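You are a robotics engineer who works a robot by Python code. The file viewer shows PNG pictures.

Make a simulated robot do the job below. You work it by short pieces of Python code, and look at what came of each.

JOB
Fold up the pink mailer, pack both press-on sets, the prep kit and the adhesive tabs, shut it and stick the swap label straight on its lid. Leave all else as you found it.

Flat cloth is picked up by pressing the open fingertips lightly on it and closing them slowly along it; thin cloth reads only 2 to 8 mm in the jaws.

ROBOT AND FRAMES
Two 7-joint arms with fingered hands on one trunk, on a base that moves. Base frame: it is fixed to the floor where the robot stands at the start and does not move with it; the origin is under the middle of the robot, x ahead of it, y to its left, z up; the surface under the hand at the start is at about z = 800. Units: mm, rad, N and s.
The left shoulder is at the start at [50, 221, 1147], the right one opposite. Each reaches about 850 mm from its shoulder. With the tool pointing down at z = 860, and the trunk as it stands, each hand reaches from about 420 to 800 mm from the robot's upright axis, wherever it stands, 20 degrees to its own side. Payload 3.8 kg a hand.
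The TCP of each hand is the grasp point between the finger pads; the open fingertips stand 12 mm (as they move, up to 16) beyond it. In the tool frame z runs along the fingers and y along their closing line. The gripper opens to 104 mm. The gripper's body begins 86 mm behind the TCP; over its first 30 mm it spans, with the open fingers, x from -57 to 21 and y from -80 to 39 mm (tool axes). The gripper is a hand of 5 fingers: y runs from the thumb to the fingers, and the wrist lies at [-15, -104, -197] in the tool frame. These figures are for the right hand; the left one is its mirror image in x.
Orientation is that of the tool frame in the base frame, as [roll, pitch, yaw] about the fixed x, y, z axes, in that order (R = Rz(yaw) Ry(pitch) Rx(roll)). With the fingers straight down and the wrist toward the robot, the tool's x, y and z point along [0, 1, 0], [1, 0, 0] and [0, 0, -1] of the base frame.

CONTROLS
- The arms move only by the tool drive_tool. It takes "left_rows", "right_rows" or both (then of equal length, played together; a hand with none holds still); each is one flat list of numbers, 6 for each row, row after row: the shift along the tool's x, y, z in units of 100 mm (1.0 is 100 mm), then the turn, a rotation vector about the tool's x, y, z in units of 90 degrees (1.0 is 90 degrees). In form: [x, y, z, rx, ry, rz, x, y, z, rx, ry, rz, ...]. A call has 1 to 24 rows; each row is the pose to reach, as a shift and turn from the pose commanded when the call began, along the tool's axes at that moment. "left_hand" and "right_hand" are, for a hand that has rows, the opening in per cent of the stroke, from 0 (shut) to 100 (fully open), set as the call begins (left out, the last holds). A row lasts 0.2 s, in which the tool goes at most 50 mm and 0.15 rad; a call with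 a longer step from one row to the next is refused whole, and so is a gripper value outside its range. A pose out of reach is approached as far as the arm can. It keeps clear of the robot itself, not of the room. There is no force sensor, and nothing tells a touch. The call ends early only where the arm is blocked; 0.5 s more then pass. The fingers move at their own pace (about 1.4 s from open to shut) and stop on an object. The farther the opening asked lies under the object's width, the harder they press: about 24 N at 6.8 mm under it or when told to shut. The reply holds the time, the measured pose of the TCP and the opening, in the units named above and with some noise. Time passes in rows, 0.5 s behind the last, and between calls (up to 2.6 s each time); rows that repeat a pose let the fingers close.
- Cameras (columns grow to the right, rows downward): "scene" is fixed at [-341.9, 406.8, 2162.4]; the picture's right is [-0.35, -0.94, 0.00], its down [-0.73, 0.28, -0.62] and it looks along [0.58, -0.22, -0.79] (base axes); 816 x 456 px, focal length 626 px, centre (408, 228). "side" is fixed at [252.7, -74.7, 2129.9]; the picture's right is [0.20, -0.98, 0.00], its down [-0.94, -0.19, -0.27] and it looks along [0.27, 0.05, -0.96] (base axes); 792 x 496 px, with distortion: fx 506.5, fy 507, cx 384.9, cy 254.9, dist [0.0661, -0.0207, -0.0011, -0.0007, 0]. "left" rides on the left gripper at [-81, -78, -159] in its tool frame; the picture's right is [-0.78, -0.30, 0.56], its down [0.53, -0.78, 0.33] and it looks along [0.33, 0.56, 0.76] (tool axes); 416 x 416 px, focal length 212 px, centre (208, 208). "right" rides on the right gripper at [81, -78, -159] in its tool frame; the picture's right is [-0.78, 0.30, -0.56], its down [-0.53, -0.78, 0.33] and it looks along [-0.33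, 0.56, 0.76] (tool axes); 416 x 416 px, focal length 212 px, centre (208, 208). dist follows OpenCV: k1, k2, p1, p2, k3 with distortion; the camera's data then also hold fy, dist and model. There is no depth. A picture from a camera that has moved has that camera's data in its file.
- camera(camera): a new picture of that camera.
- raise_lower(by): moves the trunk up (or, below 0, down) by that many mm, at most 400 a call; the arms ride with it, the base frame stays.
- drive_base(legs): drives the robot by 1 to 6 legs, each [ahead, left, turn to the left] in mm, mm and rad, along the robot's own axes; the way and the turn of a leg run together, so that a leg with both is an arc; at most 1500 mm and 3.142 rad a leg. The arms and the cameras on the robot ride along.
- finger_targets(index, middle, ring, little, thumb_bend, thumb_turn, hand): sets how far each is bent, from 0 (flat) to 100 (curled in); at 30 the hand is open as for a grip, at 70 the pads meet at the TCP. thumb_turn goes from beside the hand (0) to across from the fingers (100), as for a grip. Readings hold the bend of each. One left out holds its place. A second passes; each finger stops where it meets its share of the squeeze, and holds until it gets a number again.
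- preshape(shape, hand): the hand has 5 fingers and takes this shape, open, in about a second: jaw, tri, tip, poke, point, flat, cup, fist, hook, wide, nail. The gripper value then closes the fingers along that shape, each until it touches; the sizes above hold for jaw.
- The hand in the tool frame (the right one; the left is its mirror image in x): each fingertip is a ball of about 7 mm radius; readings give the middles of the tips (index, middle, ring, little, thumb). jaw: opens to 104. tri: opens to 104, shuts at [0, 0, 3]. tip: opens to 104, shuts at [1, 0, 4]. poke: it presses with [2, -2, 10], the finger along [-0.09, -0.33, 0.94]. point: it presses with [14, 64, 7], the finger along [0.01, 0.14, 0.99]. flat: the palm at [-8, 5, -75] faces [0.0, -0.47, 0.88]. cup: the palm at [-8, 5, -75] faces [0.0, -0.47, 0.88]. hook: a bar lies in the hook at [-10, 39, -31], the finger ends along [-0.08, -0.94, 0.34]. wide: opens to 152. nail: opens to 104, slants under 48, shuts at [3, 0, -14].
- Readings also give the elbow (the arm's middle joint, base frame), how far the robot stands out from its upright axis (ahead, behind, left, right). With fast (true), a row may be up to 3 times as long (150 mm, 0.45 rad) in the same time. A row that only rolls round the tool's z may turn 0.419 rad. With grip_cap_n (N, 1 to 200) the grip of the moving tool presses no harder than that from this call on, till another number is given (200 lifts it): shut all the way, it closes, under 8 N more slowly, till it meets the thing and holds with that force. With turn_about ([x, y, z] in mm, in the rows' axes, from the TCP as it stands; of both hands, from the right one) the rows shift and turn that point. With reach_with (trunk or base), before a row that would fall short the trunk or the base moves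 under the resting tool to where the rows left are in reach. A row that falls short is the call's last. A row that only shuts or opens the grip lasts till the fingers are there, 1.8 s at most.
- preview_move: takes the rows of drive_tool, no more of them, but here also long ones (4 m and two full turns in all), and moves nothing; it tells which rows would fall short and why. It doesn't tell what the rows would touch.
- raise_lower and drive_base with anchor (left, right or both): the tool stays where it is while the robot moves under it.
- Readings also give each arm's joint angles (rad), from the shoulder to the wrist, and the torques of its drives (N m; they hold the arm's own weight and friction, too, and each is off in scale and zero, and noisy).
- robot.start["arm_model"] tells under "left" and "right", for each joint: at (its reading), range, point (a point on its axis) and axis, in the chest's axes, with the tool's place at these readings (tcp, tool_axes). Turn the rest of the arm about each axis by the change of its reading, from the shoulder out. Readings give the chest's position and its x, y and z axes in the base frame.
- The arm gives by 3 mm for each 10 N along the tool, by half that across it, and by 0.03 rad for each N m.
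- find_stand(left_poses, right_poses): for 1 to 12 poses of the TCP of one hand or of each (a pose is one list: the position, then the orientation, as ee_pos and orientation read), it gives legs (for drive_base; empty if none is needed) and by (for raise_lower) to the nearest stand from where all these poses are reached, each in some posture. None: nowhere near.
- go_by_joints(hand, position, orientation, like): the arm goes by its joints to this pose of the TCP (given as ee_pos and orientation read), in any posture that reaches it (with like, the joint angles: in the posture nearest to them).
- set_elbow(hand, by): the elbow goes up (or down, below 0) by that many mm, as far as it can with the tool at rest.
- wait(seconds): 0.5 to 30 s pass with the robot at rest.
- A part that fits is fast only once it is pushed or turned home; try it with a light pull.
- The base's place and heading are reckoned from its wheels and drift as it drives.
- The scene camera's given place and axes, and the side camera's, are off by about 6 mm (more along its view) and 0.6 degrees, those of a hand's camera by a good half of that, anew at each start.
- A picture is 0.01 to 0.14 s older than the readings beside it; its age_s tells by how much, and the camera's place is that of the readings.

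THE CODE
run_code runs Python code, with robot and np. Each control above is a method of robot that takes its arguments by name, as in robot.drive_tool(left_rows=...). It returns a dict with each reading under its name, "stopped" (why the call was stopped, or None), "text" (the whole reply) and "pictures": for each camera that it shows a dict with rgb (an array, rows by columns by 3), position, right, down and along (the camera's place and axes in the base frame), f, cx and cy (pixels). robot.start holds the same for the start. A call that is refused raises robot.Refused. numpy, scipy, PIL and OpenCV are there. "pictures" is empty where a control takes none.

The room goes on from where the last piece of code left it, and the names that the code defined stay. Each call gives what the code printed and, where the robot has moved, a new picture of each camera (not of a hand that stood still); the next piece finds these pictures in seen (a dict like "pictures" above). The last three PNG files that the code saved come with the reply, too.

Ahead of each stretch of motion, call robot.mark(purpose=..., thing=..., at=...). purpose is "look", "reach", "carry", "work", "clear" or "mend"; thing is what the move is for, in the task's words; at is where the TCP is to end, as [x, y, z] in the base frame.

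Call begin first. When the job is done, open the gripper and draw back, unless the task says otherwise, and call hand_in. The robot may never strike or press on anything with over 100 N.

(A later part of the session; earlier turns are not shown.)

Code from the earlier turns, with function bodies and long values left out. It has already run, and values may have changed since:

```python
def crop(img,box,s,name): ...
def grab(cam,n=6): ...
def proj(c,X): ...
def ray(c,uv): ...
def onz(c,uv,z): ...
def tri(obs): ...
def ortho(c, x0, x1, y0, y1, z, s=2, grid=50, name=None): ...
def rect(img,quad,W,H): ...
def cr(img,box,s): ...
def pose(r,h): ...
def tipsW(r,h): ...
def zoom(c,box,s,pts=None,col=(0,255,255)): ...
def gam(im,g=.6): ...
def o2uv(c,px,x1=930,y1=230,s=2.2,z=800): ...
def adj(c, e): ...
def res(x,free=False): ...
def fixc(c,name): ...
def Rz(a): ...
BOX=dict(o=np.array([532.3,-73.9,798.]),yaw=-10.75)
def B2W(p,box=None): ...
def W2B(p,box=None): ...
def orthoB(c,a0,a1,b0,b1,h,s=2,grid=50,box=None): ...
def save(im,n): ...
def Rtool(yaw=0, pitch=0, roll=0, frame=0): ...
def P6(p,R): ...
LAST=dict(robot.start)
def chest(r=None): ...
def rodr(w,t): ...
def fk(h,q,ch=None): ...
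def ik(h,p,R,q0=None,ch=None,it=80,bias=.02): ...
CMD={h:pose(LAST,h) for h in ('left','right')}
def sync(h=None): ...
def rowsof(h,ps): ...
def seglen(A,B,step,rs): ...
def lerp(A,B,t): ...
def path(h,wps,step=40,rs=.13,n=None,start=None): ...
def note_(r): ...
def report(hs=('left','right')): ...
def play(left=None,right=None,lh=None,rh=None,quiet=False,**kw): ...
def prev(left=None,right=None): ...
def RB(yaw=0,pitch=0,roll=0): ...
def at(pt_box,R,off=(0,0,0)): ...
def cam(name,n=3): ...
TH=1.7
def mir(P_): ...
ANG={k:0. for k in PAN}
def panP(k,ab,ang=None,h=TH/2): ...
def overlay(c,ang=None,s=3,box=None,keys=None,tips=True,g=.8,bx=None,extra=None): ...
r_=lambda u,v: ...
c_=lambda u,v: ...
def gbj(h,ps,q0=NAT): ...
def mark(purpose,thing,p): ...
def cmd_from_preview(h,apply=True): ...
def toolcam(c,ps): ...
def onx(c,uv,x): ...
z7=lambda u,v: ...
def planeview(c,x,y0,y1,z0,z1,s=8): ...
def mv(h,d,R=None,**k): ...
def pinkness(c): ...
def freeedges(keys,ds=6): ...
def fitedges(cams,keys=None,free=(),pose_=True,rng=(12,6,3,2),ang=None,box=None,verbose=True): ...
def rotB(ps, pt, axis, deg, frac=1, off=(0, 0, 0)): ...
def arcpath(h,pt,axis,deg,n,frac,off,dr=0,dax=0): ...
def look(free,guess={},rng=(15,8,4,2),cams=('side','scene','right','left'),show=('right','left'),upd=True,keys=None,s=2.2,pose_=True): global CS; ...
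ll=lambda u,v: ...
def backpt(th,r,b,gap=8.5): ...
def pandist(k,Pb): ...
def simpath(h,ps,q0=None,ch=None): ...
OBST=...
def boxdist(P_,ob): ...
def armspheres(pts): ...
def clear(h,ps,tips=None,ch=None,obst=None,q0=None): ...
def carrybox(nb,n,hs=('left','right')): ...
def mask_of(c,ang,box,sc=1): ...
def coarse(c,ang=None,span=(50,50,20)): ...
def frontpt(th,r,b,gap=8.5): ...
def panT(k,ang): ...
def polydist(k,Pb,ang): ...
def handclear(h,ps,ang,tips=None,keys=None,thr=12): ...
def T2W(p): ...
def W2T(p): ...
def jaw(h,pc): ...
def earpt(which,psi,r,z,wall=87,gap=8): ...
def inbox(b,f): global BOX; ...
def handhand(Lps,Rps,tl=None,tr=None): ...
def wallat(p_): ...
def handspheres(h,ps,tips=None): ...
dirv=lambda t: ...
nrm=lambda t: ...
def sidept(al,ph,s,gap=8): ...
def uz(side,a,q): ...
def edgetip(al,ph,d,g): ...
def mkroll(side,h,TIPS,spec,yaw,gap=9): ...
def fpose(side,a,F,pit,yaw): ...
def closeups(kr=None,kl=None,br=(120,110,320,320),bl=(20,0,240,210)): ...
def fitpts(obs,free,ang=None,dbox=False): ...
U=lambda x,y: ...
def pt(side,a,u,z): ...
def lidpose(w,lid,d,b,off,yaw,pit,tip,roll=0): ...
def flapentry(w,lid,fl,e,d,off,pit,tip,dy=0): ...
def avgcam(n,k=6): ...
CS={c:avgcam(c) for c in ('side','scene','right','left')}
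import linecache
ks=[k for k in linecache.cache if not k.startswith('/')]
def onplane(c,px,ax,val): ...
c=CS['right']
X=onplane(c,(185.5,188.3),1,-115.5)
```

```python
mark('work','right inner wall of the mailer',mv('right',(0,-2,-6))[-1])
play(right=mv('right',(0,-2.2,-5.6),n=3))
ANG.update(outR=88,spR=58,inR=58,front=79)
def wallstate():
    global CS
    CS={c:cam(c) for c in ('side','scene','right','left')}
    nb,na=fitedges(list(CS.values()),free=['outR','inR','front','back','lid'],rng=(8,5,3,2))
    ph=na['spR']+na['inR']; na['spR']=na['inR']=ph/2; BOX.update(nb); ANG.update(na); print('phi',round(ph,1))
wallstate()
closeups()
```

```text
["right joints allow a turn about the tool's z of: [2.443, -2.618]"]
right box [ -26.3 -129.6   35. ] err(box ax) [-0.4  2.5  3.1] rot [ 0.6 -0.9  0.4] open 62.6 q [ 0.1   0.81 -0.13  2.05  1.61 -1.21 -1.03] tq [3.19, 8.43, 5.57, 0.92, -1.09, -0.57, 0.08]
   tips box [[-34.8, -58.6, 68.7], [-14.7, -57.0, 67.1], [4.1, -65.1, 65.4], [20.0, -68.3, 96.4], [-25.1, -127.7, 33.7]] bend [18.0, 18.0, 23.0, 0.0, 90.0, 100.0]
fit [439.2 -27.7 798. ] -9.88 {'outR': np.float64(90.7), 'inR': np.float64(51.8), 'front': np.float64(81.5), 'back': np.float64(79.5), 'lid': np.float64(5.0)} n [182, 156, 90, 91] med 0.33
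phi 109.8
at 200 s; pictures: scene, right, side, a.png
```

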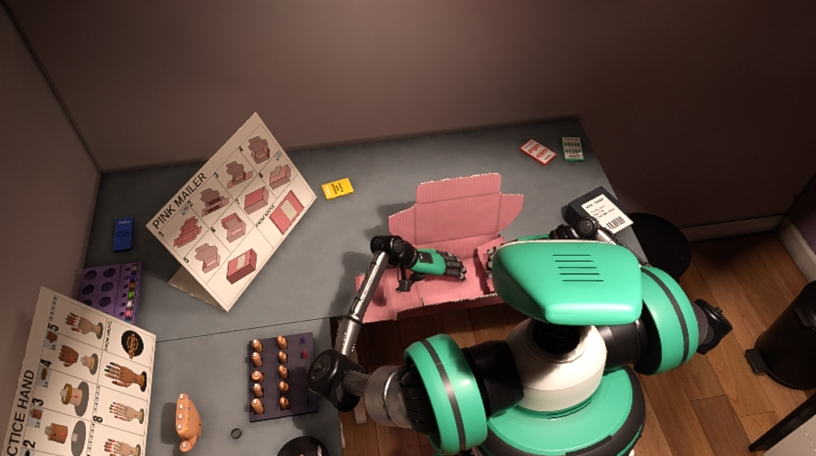

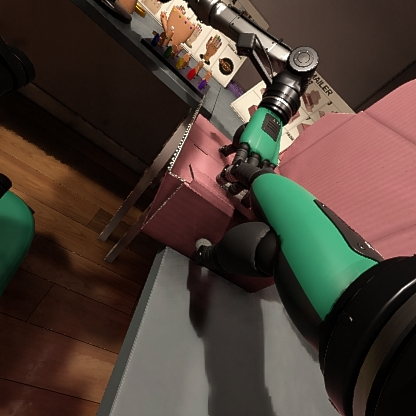

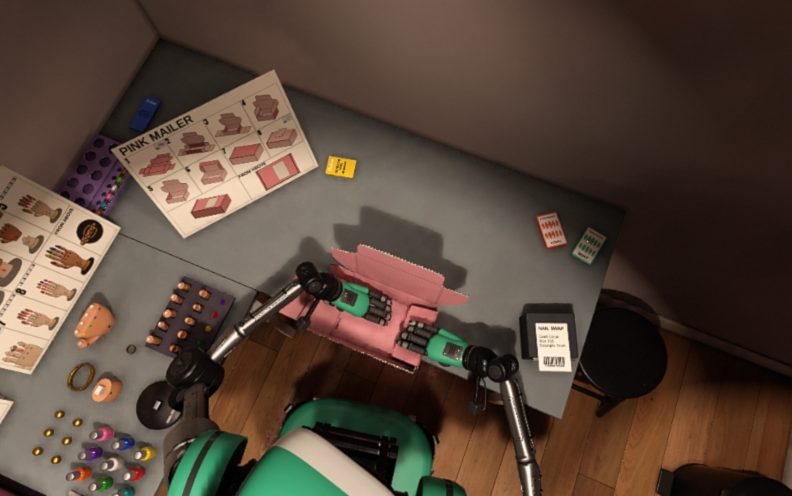

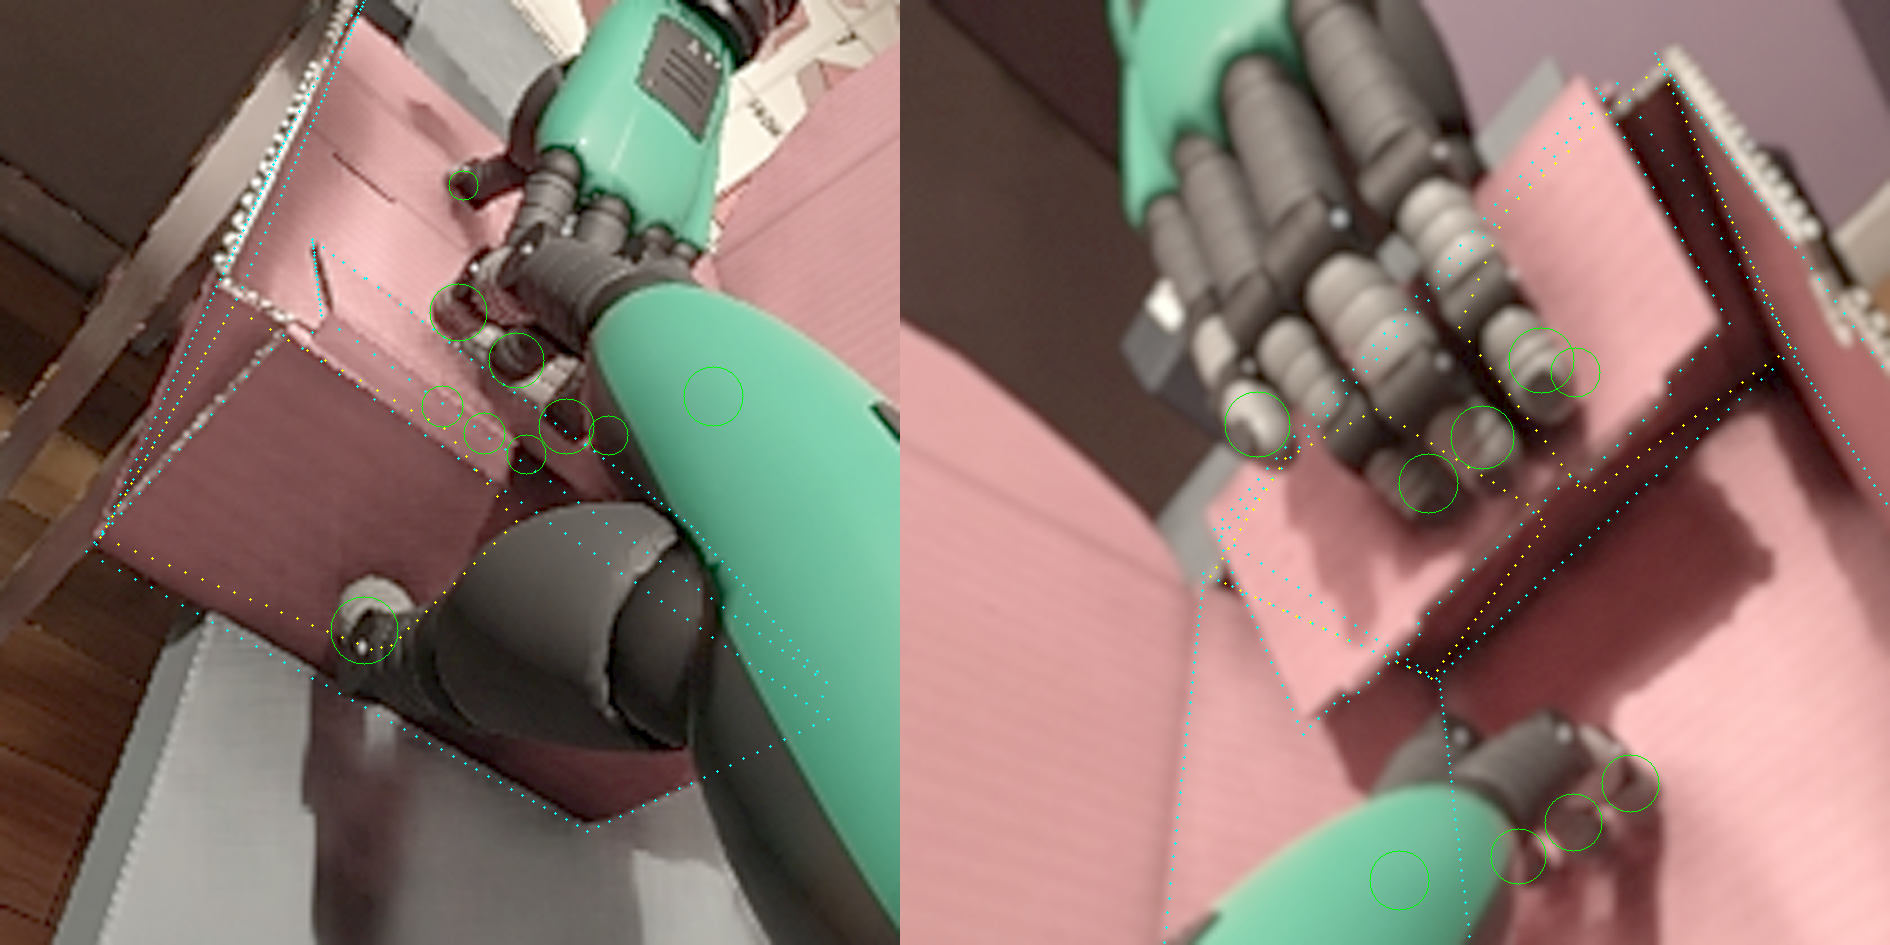

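```python
print(OBST)
nb,na=fitedges([CS[c] for c in ('side','scene','right')],free=['front','back','lid','beL','feL','flL'],rng=(6,3,2))
save(np.hstack([overlay(CS['side'],na,s=7,box=(270,240,390,360),g=.8),overlay(CS['scene'],na,s=7,box=(350,200,470,320),g=.8)]),'a.png')
```

```text
{'stand': (array([ 487., -446.,  835.]), 11.5, array([56., 64., 39.])), 'label': (array([ 460., -450.,  868.]), 12, array([60., 42.,  6.])), 'display': (array([352.49063765, 464.08010485, 819.        ]), -10.75, array([100.,  78.,  23.])), 'sidetable': (array([ 32.2333303 , 723.36615748, 813.        ]), -10.75, array([500., 315.,   0.])), 'palm': (array([292.33353461, 699.43116806, 840.        ]), -10.75, array([60., 45., 45.])), 'wristpiece': (array([148.07697075, 609.76487682, 828.        ]), -10.75, array([35., 35., 32.])), 'bottles': (array([-64.01850076, 538.06752009, 836.        ]), -10.75, array([120.,  85.,  40.])), 'disc': (array([137.63298186, 474.33621259, 808.        ]), -10.75, array([58., 58., 14.])), 'table': (array([735.78705795, 156.18263135, 783.        ]), -10.75, array([300., 736.,  15.]))}
fit [438.2 -27.6 798. ] -9.89 {'front': np.float64(80.8), 'back': np.float64(78.5), 'lid': np.float64(6.1), 'beL': np.float64(-7.5), 'feL': np.float64(-2.3), 'flL': np.float64(-1.8)} n [192, 156, 86] med 0.26
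at 200 s; pictures: a.png
```

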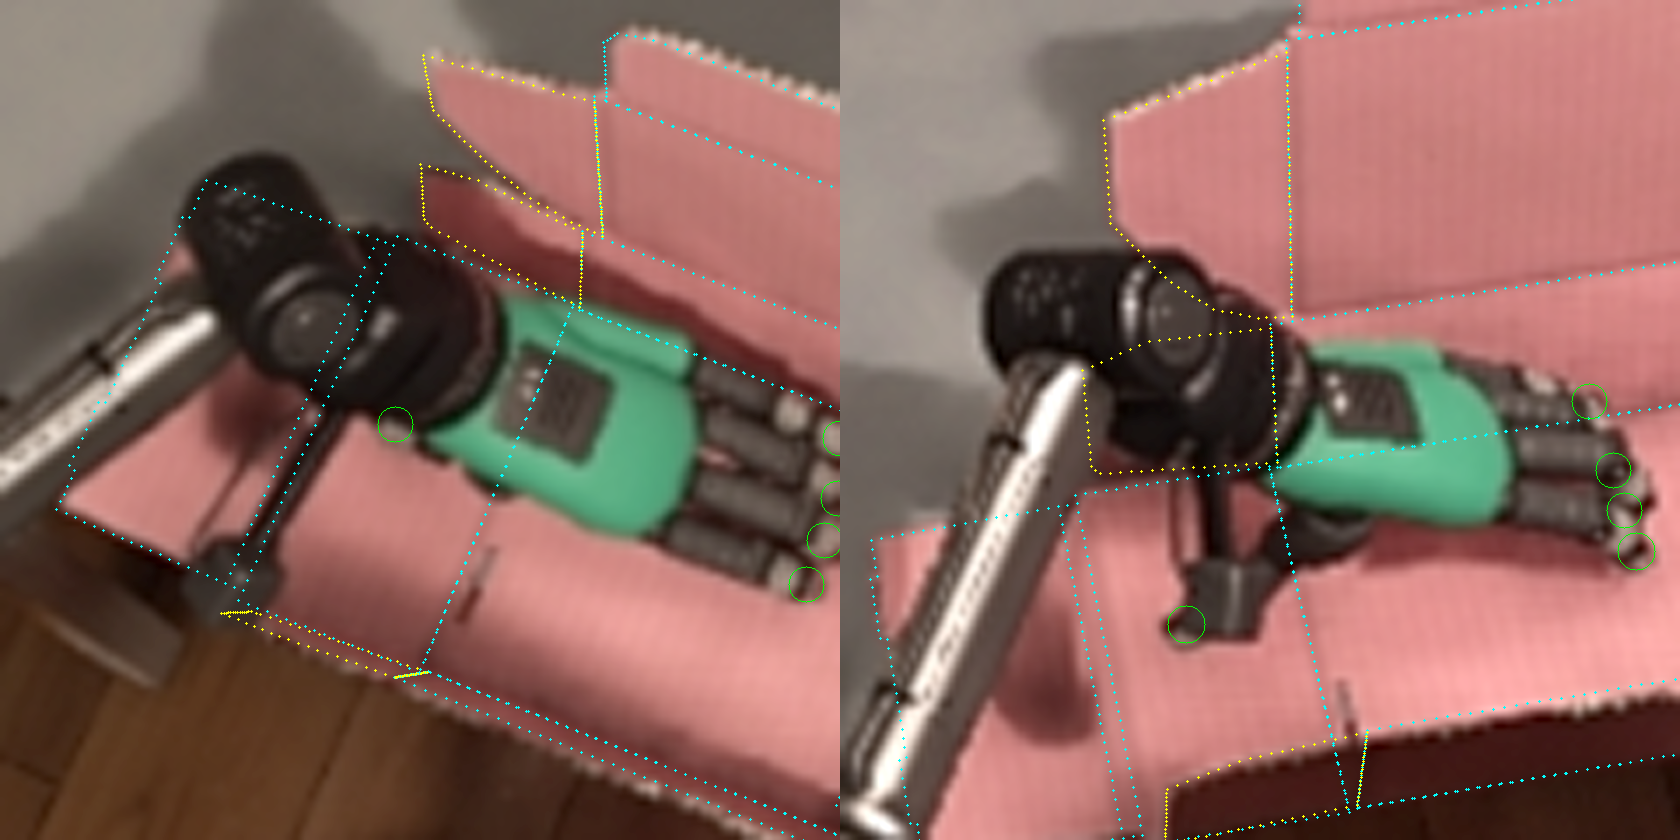

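```python
BOX.update(nb); ANG.update(na); ANG['front']=79.5
TL=np.array([[-6,82.7,-13.8],[11,83,-14],[28,83.5,-17],[46.2,78.4,-38.2],[0,-84.5,-17]])
def LP(a,b,z,yaw,pit=0,roll=-25): return at((a,b,z),RB(yaw,pit,roll),TL[0])
def showL(P_,ang=None,tips=TL):
    print(W2B(P_[0]+tips@P_[1].T).round(0).tolist(),handclear('left',P_,ang or ANG,tips,thr=14))
up1=(CMD['left'][0]+Rz(BOX['yaw'])@[-3,15,45],CMD['left'][1])
up2=at((-8,150,100),RB(-72,0,-8))
up3=at((-5,222,85),RB(-35,0,-20))
H0=LP(105,215,60,-10); H1=LP(103,168,57,-10); H2=LP(72,165,57,-10); H3=LP(74,160,57,-1); H4=LP(83,146,58,0)
for P_ in (up1,up2,up3,H0,H1,H2,H3,H4): showL(P_)
ps=path('left',[up1,up2,up3,H0,H1,H2,H3,H4],step=25)
o=clear('left',ps,tips=TL)
for x in o[::3]: print(x[0].round(2),round(x[1],1),x[3][3].round(0))
for i,P_ in enumerate(ps): 
    hc=handclear('left',P_,ANG,TL,thr=8)
    if hc: print(i,hc)
prev(left=ps)
```

```text
[[2.0, 11.0, 46.0], [19.0, 11.0, 46.0], [36.0, 11.0, 49.0], [54.0, 16.0, 70.0], [3.0, 178.0, 52.0]] {}
[[14.0, 70.0, 115.0], [30.0, 75.0, 112.0], [46.0, 80.0, 113.0], [65.0, 91.0, 131.0], [-32.0, 231.0, 117.0]] {}
[[62.0, 174.0, 100.0], [72.0, 187.0, 94.0], [82.0, 200.0, 91.0], [92.0, 223.0, 105.0], [-71.0, 275.0, 101.0]] {}
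[[105.0, 215.0, 60.0], [108.0, 230.0, 53.0], [111.0, 247.0, 49.0], [111.0, 272.0, 60.0], [-58.0, 251.0, 60.0]] {}
[[103.0, 168.0, 57.0], [106.0, 183.0, 50.0], [109.0, 200.0, 46.0], [109.0, 225.0, 57.0], [-60.0, 204.0, 57.0]] {'beL': (-0.8, 19)}
[[72.0, 165.0, 57.0], [75.0, 180.0, 50.0], [78.0, 197.0, 46.0], [78.0, 222.0, 57.0], [-91.0, 201.0, 57.0]] {'feL': (7.4, 38), 'beL': (8.4, 23)}
[[74.0, 160.0, 57.0], [75.0, 175.0, 50.0], [75.0, 192.0, 46.0], [71.0, 218.0, 57.0], [-93.0, 170.0, 57.0]] {'feL': (-3.0, 38), 'beL': (8.1, 18)}
[[83.0, 146.0, 58.0], [83.0, 161.0, 51.0], [84.0, 178.0, 47.0], [79.0, 204.0, 58.0], [-84.0, 153.0, 58.0]] {'feL': (-6.8, 38), 'beL': (-2.3, 18)}
left n 20 ikerr 0.0 q [ 0.45  0.91 -0.58  2.12  0.86 -0.99  0.78] elbow [130. 443. 973.] min elbow z 967 {('table', 'hand'): (15, 0, 18)}
[ 0.87  0.56 -0.85  1.64  1.4  -1.39 -0.96] 0.0 [234. 359. 967.]
[ 0.89  0.67 -0.74  1.74  1.5  -1.46 -0.78] 0.0 [228. 388. 986.]
[ 0.84  0.8  -0.63  1.78  1.56 -1.43 -0.54] 0.0 [205. 419. 997.]
[ 0.71  0.93 -0.53  1.81  1.57 -1.29 -0.3 ] 0.0 [ 171.  446. 1003.]
[ 0.58  0.99 -0.49  1.84  1.47 -1.08  0.  ] 0.0 [ 145.  457. 1002.]
[ 0.54  0.95 -0.54  1.9   1.24 -0.97  0.33] 0.0 [142. 450. 988.]
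[ 0.42  0.99 -0.54  2.12  0.98 -0.93  0.68] 0.0 [120. 458. 988.]
7 {'flL': (4.2, 33)}
8 {'flL': (3.3, 33)}
15 {'beL': (1.2, 18)}
16 {'beL': (-6.2, 18)}
17 {'feL': (7.1, 38)}
18 {'feL': (-3.3, 38)}
19 {'feL': (-6.8, 38), 'beL': (-2.3, 18)}
every row is in reach
at 200 s; pictures: scene, side
```

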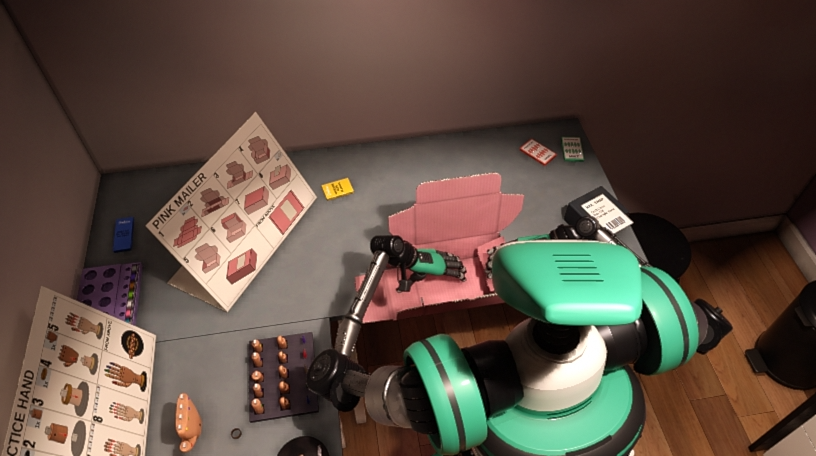

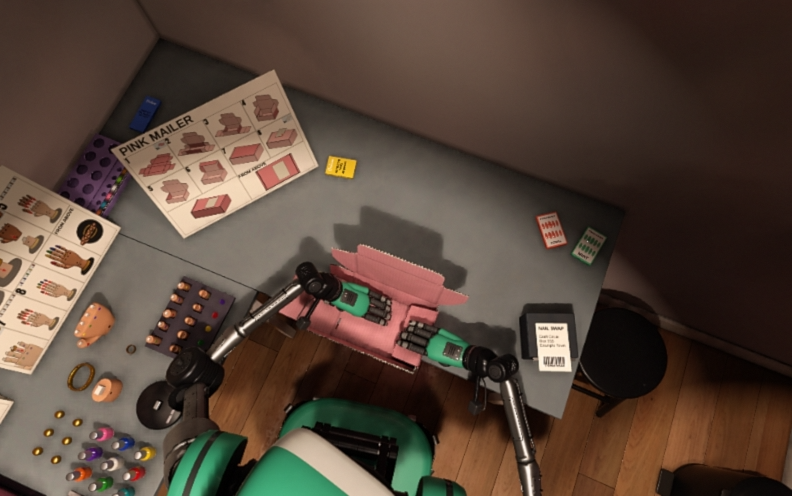

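```python
up1=(CMD['left'][0]+Rz(BOX['yaw'])@[-3,20,45],CMD['left'][1])
up2=at((-12,168,95),RB(-76,0,-8))
up3=at((-10,240,80),RB(-38,0,-20))
H0=LP(106,212,59,-10); H0b=LP(106,198,57,-10)
ps=path('left',[up1,up2,up3,H0,H0b],step=35)
for i,P_ in enumerate(ps): 
    hc=handclear('left',P_,ANG,TL,thr=10)
    if hc: print(i,hc)
mark('reach','left ears of the mailer, to draw front and back walls upright',H0b)
play(left=ps)
look(['front','back','lid','beL','feL'],show=None,rng=(8,5,3,2))
save(np.hstack([overlay(CS['left'],s=2.2,g=.7),overlay(CS['side'],s=915/130,box=(240,230,370,360),g=.8)[:915]]),'a.png')
report(['right'])
```

```text
13 {'beL': (9.3, 18)}
["left joints allow a turn about the tool's z of: [2.967, -2.793]"]
left box [ 25.3 212.1  41.6] err(box ax) [ 0.8  0.1 -0.4] rot [-0.3  0.2 -0.1] open 151.9 q [ 0.56  0.99 -0.56  1.88  1.31 -0.94  0.28] tq [10.54, 7.57, 5.04, 4.16, 0.04, 0.76, 0.2]
   tips box [[106.8, 198.1, 56.5], [109.6, 211.6, 48.9], [113.2, 229.6, 44.9], [112.7, 255.6, 56.3], [-56.1, 234.0, 55.2]] bend [14.0, 16.0, 13.0, 0.0, 0.0, 100.0]
fit [439.2 -31.5 798. ] -9.89 {'front': np.float64(79.3), 'back': np.float64(78.8), 'lid': np.float64(6.0), 'beL': np.float64(-4.1), 'feL': np.float64(0.4)} n [214, 184, 98, 90] med 0.37
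right box [ -25.  -127.5   34.4] err(box ax) [1.2 1.4 2.5] rot [ 0.7 -1.1  0.1] open 63.6 q [ 0.1   0.81 -0.12  2.05  1.61 -1.21 -1.03] tq [3.09, 7.07, 3.76, 2.35, -0.38, -0.5, 0.12]
   tips box [[-33.1, -56.5, 68.2], [-12.9, -55.0, 66.7], [4.3, -65.9, 65.0], [21.6, -66.6, 96.1], [-27.8, -127.0, 33.8]] bend [18.0, 18.0, 24.0, 0.0, 89.0, 100.0]
at 203 s; pictures: scene, left, side, a.png
```

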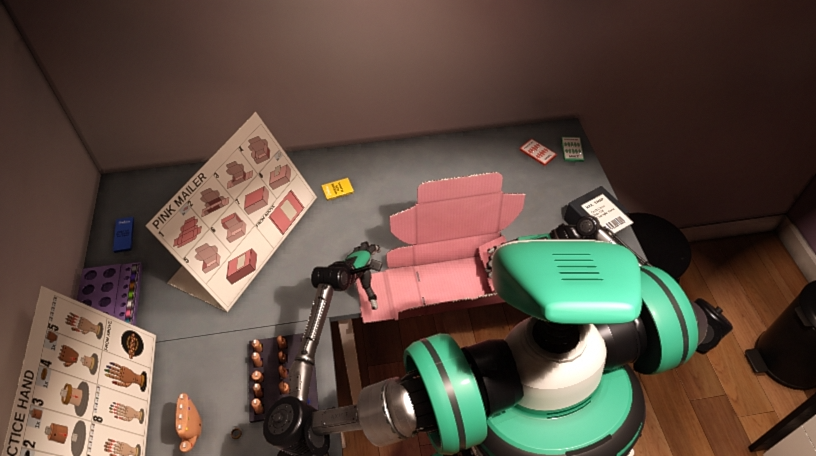

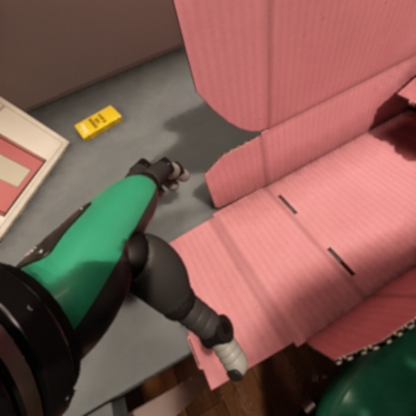

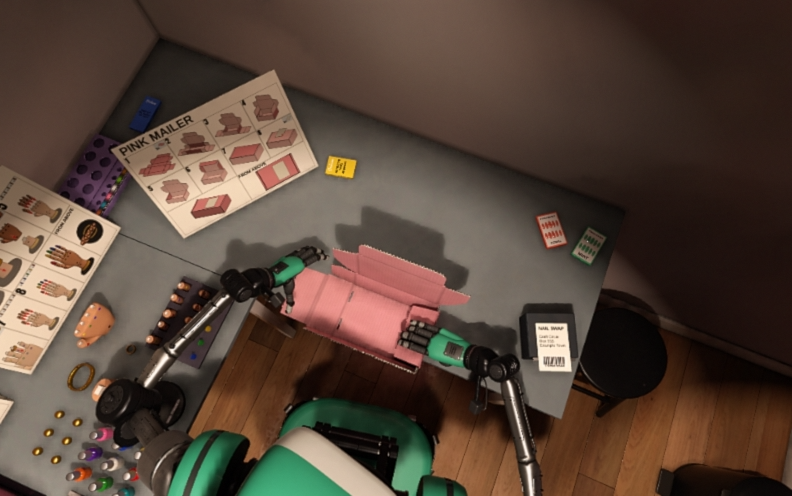

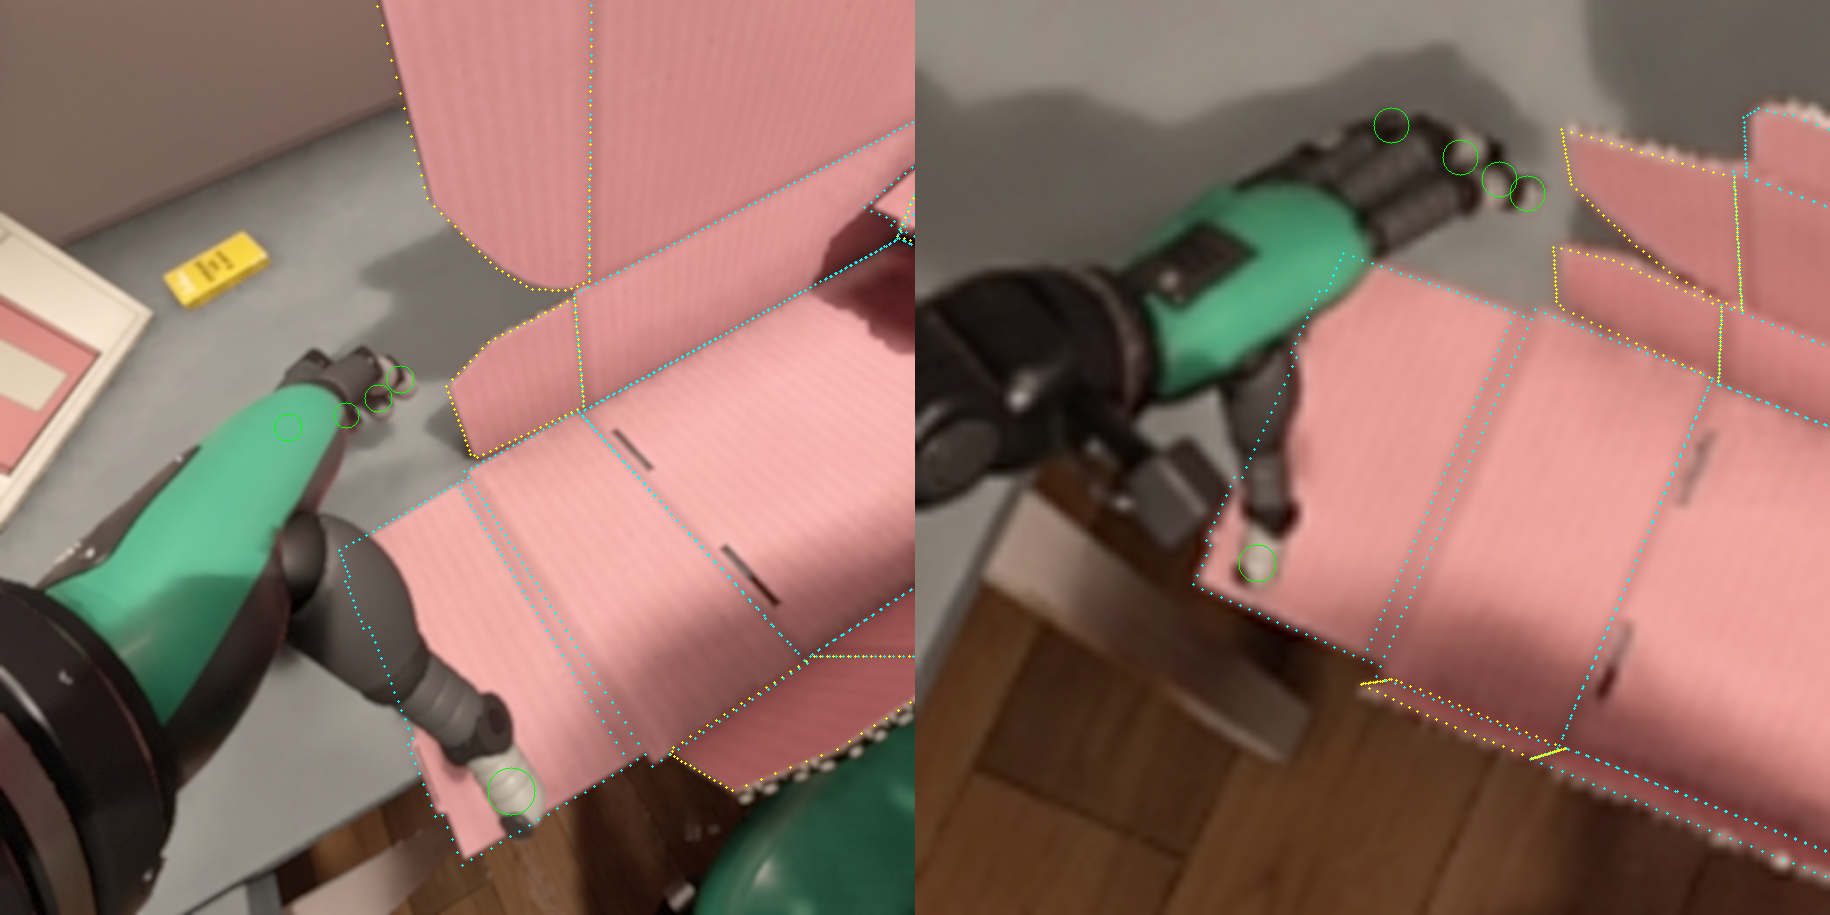

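```python
H1=LP(103,168,58,-10); H2=LP(66,163,60,-11,-1)
showL(H2)
mark('work','left ears of the mailer, to draw front and back walls upright',H2)
play(left=path('left',[H1+(18,),H2+(10,)]))
look(['front','back','lid','beL','feL'],guess={'beL':33},show=None,rng=(10,5,3,2))
def lview(): save(np.hstack([overlay(CS['left'],s=2.2,g=.7),overlay(CS['side'],s=915/130,box=(260,235,390,365),g=.8)[:915]]),'a.png')
lview(); report(['right'])
```

```text
[[66.0, 163.0, 60.0], [69.0, 178.0, 53.0], [73.0, 194.0, 49.0], [73.0, 220.0, 60.0], [-97.0, 203.0, 63.0]] {'feL': (13.7, 38), 'beL': (9.2, 28)}
["left joints allow a turn about the tool's z of: [3.142, -2.618]"]
left box [-16.4 180.3  45.8] err(box ax) [-1.   1.3 -0.5] rot [-0.1 -0.1  0.2] open 151.7 q [ 0.48  1.05 -0.56  2.06  1.22 -0.92  0.43] tq [8.44, 7.74, 4.7, 4.95, 0.16, 0.49, 0.18]
   tips box [[65.5, 164.9, 60.7], [68.0, 178.1, 52.1], [71.9, 196.0, 48.2], [72.0, 222.0, 59.7], [-97.2, 203.7, 60.5]] bend [14.0, 16.0, 13.0, 0.0, 0.0, 100.0]
fit [439.4 -30.2 798. ] -10.03 {'front': np.float64(80.2), 'back': np.float64(78.1), 'lid': np.float64(6.9), 'beL': np.float64(32.1), 'feL': np.float64(-0.9)} n [196, 165, 100, 112] med 0.35
right box [ -24.6 -129.    34.3] err(box ax) [1.3 1.3 2.4] rot [ 0.7 -1.1  0.1] open 63.7 q [ 0.1   0.81 -0.12  2.05  1.61 -1.21 -1.03] tq [3.26, 7.16, 3.54, 2.27, -0.53, -0.48, 0.15]
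   tips box [[-32.9, -58.0, 68.1], [-12.8, -56.5, 66.6], [4.5, -67.3, 64.9], [21.8, -67.9, 96.0], [-28.2, -128.3, 33.6]] bend [18.0, 18.0, 24.0, 0.0, 90.0, 100.0]
at 205 s; pictures: scene, left, side, a.png
```

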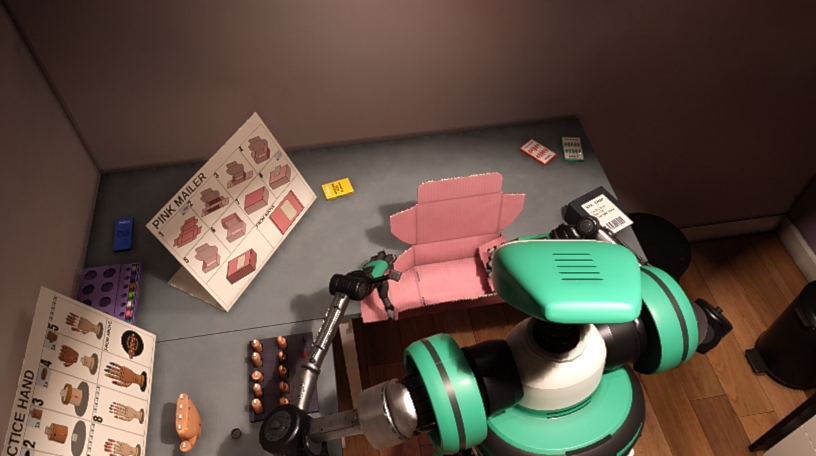

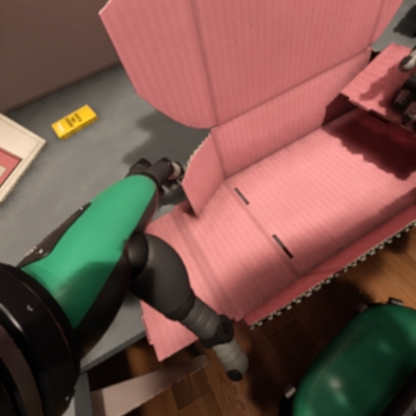

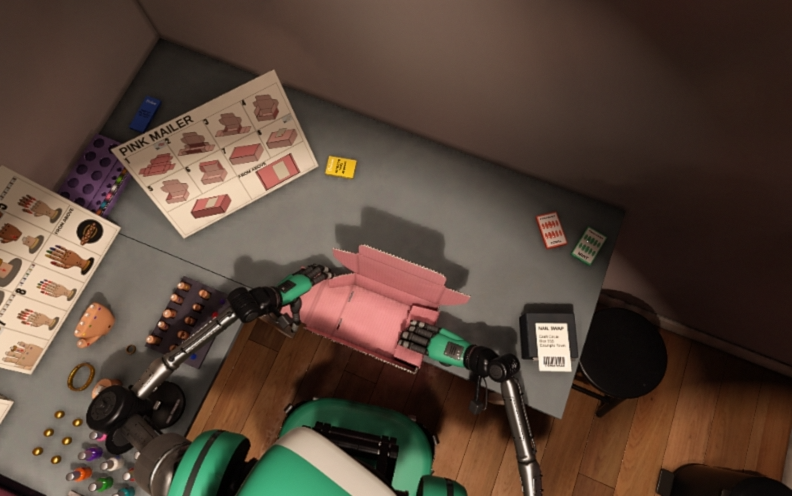

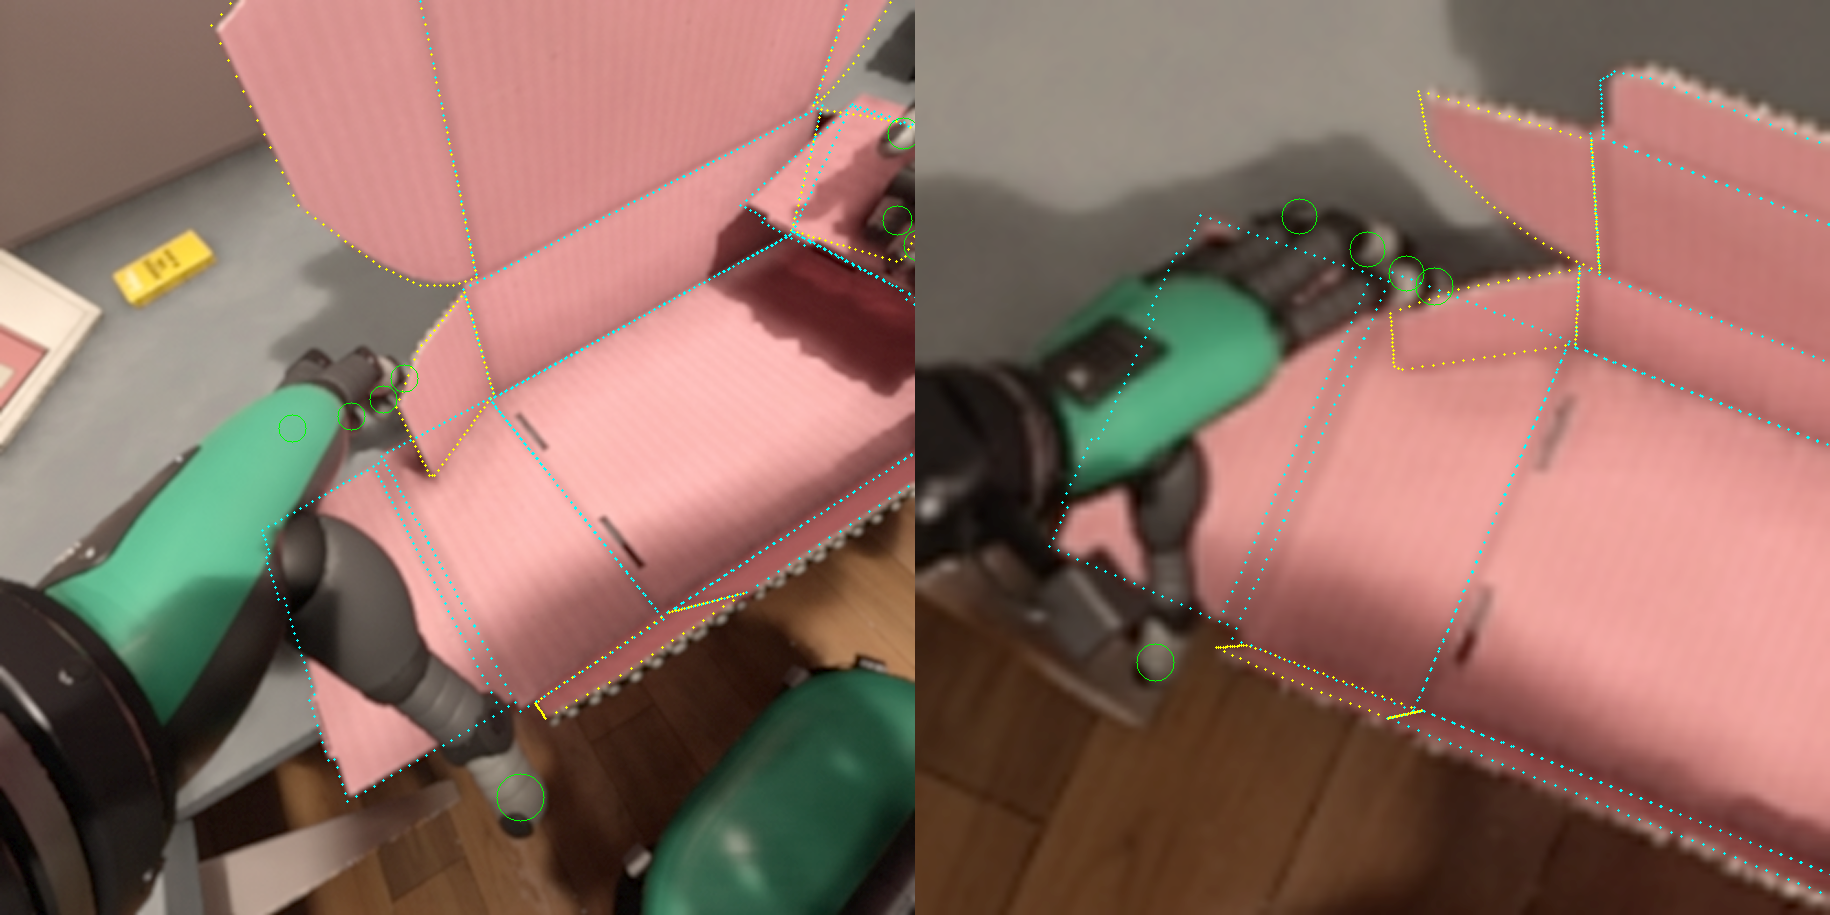

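```python
H3=LP(67,160,61,1,-2.5); H4=LP(81,147,62,1,-1.5)
showL(H3); showL(H4)
play(left=path('left',[H3+(10,),H4+(8,)],rs=.06))
look(['front','back','lid','beL','feL'],guess={'beL':25,'feL':18},show=None,rng=(10,5,3,2))
lview(); report(['right'])
```

```text
[[67.0, 160.0, 61.0], [67.0, 175.0, 54.0], [67.0, 192.0, 49.0], [63.0, 218.0, 61.0], [-100.0, 167.0, 68.0]] {'feL': (5.1, 38), 'beL': (-3.9, 19)}
[[81.0, 147.0, 62.0], [81.0, 162.0, 55.0], [81.0, 179.0, 51.0], [76.0, 205.0, 62.0], [-86.0, 153.0, 66.0]] {'feL': (-8.9, 38), 'beL': (-5.9, 19)}
["left joints allow a turn about the tool's z of: [3.491, -2.269]"]
left box [ -1.7 147.5  52.5] err(box ax) [0.4 1.5 3.6] rot [ 0.   0.2 -0.1] open 151.7 q [ 0.51  0.94 -0.6   2.13  0.9  -1.02  0.81] tq [7.98, 3.92, 2.61, 6.21, 0.22, 0.8, 0.39]
   tips box [[82.3, 148.4, 65.0], [81.6, 162.1, 57.8], [81.8, 180.4, 53.8], [76.9, 205.9, 65.5], [-85.5, 155.7, 67.6]] bend [14.0, 16.0, 13.0, 0.0, 0.0, 100.0]
fit [439.6 -32.  798. ] -9.97 {'front': np.float64(85.8), 'back': np.float64(78.8), 'lid': np.float64(6.2), 'beL': np.float64(25.3), 'feL': np.float64(15.9)} n [158, 171, 127, 74] med 0.35
right box [ -25.4 -126.9   34.4] err(box ax) [1.1 1.6 2.5] rot [ 0.7 -1.1  0.1] open 64.0 q [ 0.1   0.81 -0.12  2.05  1.61 -1.21 -1.03] tq [2.87, 6.85, 3.49, 2.42, -0.35, -0.4, 0.13]
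   tips box [[-33.6, -55.9, 68.1], [-13.5, -54.3, 66.6], [3.8, -65.2, 65.0], [21.1, -65.8, 96.0], [-29.0, -126.2, 33.7]] bend [18.0, 18.0, 24.0, 0.0, 89.0, 100.0]
at 207 s; pictures: scene, left, side, a.png
```

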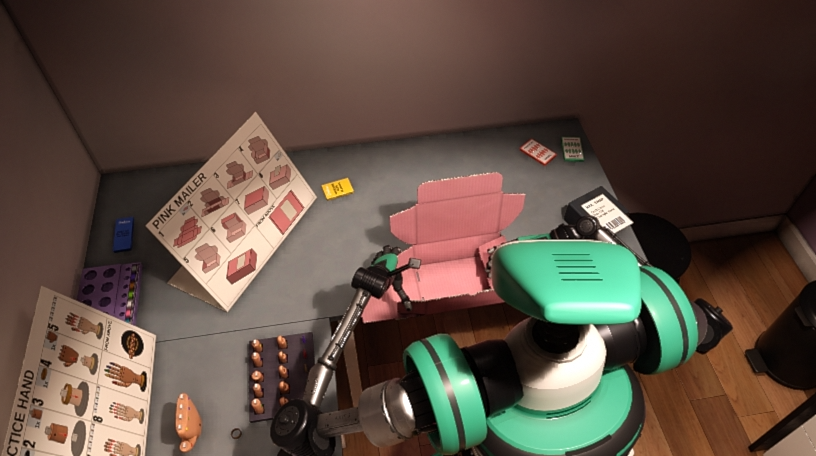

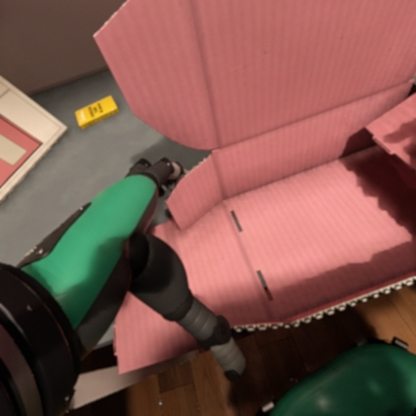

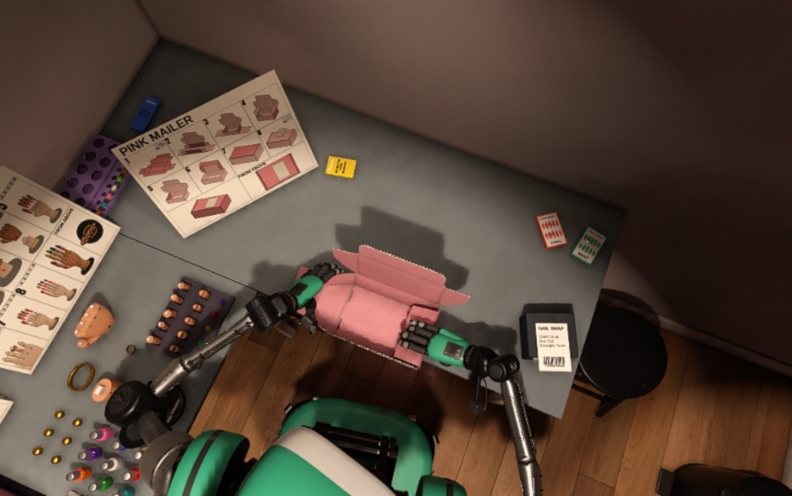

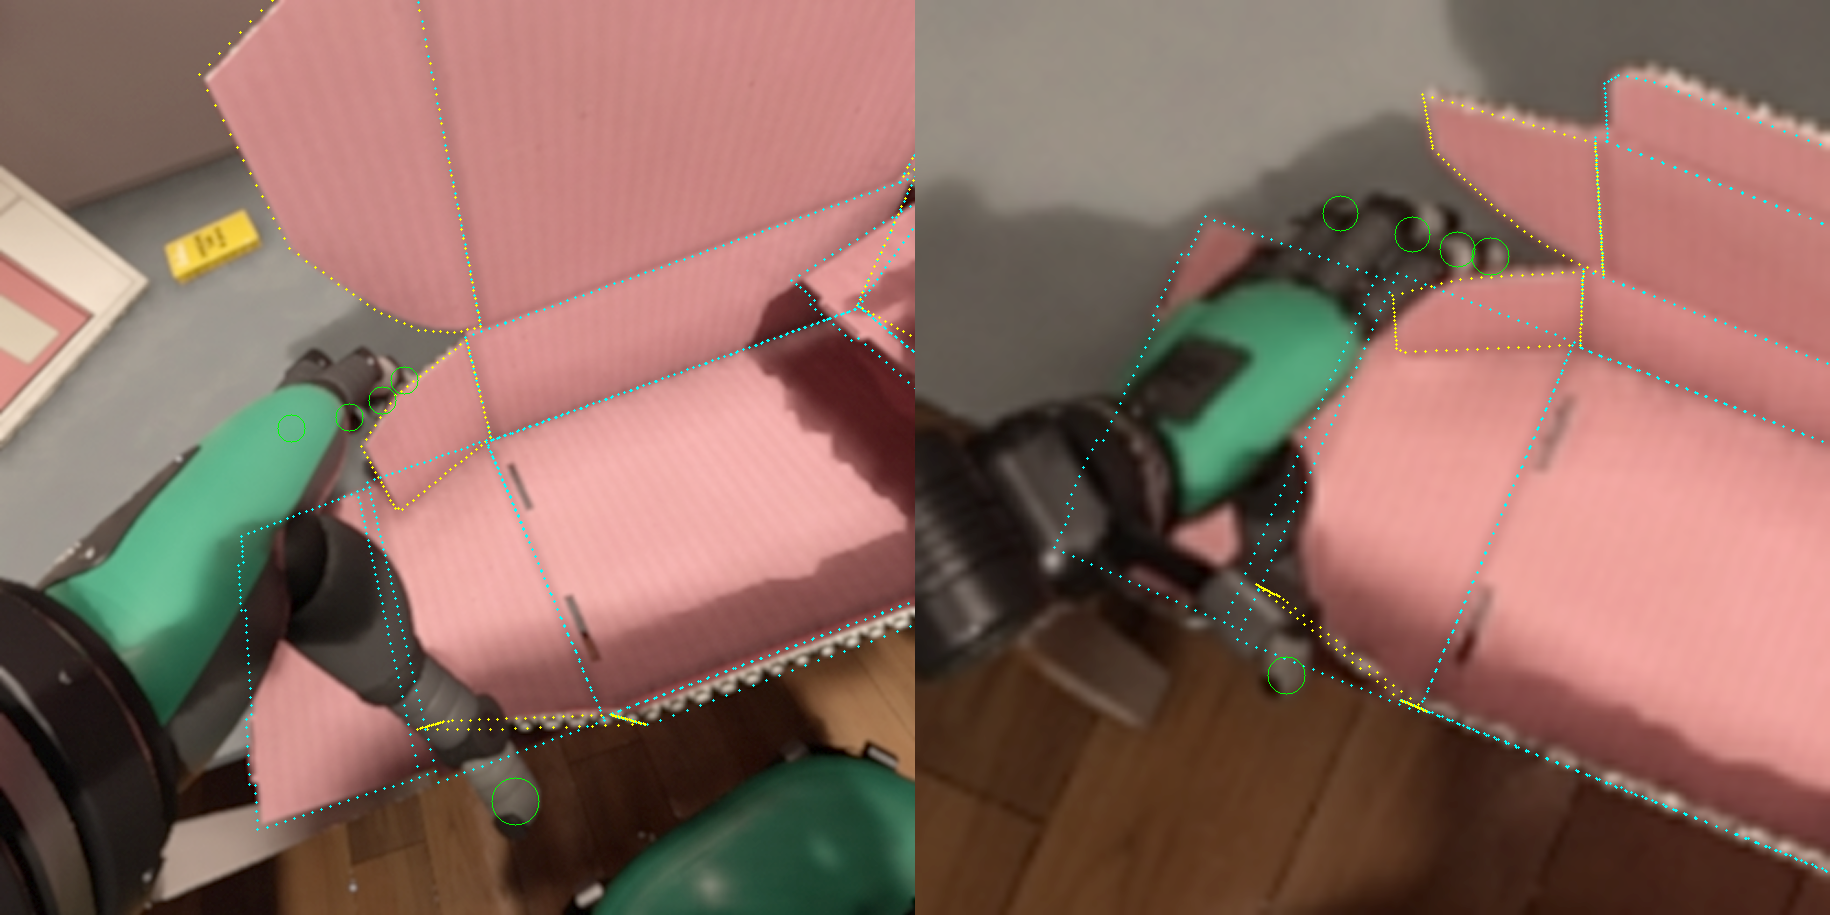

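```python
mark('mend','right inner wall: ease off so the back wall can come upright',mv('right',(0,0,4))[-1])
r=note_(robot.finger_targets(index=15,middle=16,ring=14,hand='right'))
mark('work','front and back walls, drawn upright by the left ears',mv('left',(-4,0,7))[-1])
play(left=mv('left',(-4,0,7),n=3),right=mv('right',(0,0.5,4),n=1),lh=88)
look(['front','back','lid','beL','feL','outR','inR'],guess={'back':85,'inR':48},show=None,rng=(10,5,3,2))
lview(); print(LAST['left_fingertips'])
save(overlay(CS['right'],s=5,box=(120,110,320,300),g=.55,keys=['outR','spR','inR','front','feR']),'b.png')
```

```text
["left joints allow a turn about the tool's z of: [3.491, -2.269]", "right joints allow a turn about the tool's z of: [2.443, -2.618]"]
left box [ -5.5 149.2  56.7] err(box ax) [0.8 1.4 0.8] rot [0.1 0.  0.1] open 145.2 q [ 0.5   0.95 -0.59  2.16  0.89 -1.03  0.83] tq [9.03, 5.99, 3.47, 5.01, -0.06, 0.76, 0.13]
   tips box [[73.0, 148.6, 67.0], [70.8, 163.4, 57.8], [67.5, 177.5, 50.9], [62.7, 200.5, 62.0], [-84.2, 153.9, 68.7]] bend [18.0, 21.0, 21.0, 13.0, 0.0, 100.0]
right box [ -26.5 -127.4   34.9] err(box ax) [-0.   0.6 -1. ] rot [ 0.2 -0.1  0. ] open 78.7 q [ 0.1   0.82 -0.12  2.06  1.6  -1.21 -1.01] tq [6.14, 6.1, 6.23, 4.79, 1.11, 0.56, -0.09]
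   tips box [[-36.2, -53.1, 68.5], [-14.4, -48.5, 61.6], [6.0, -54.9, 72.2], [20.9, -65.7, 95.1], [-26.7, -136.0, 26.9]] bend [14.0, 16.0, 15.0, 0.0, 88.0, 100.0]
fit [436.9 -34.4 798. ] -11.45 {'front': np.float64(88.4), 'back': np.float64(86.2), 'lid': np.float64(5.4), 'beL': np.float64(24.1), 'feL': np.float64(7.2), 'outR': np.float64(97.1), 'inR': np.float64(42.9)} n [158, 180, 129, 82] med 0.33
[[-6.2, 78.2, -10.6], [11.1, 76.4, -8.4], [26.9, 73.3, -8.0], [43.1, 68.4, -27.7], [0.5, -78.9, -11.4]]
at 210 s; pictures: scene, right, left, side, a.png, b.png
```

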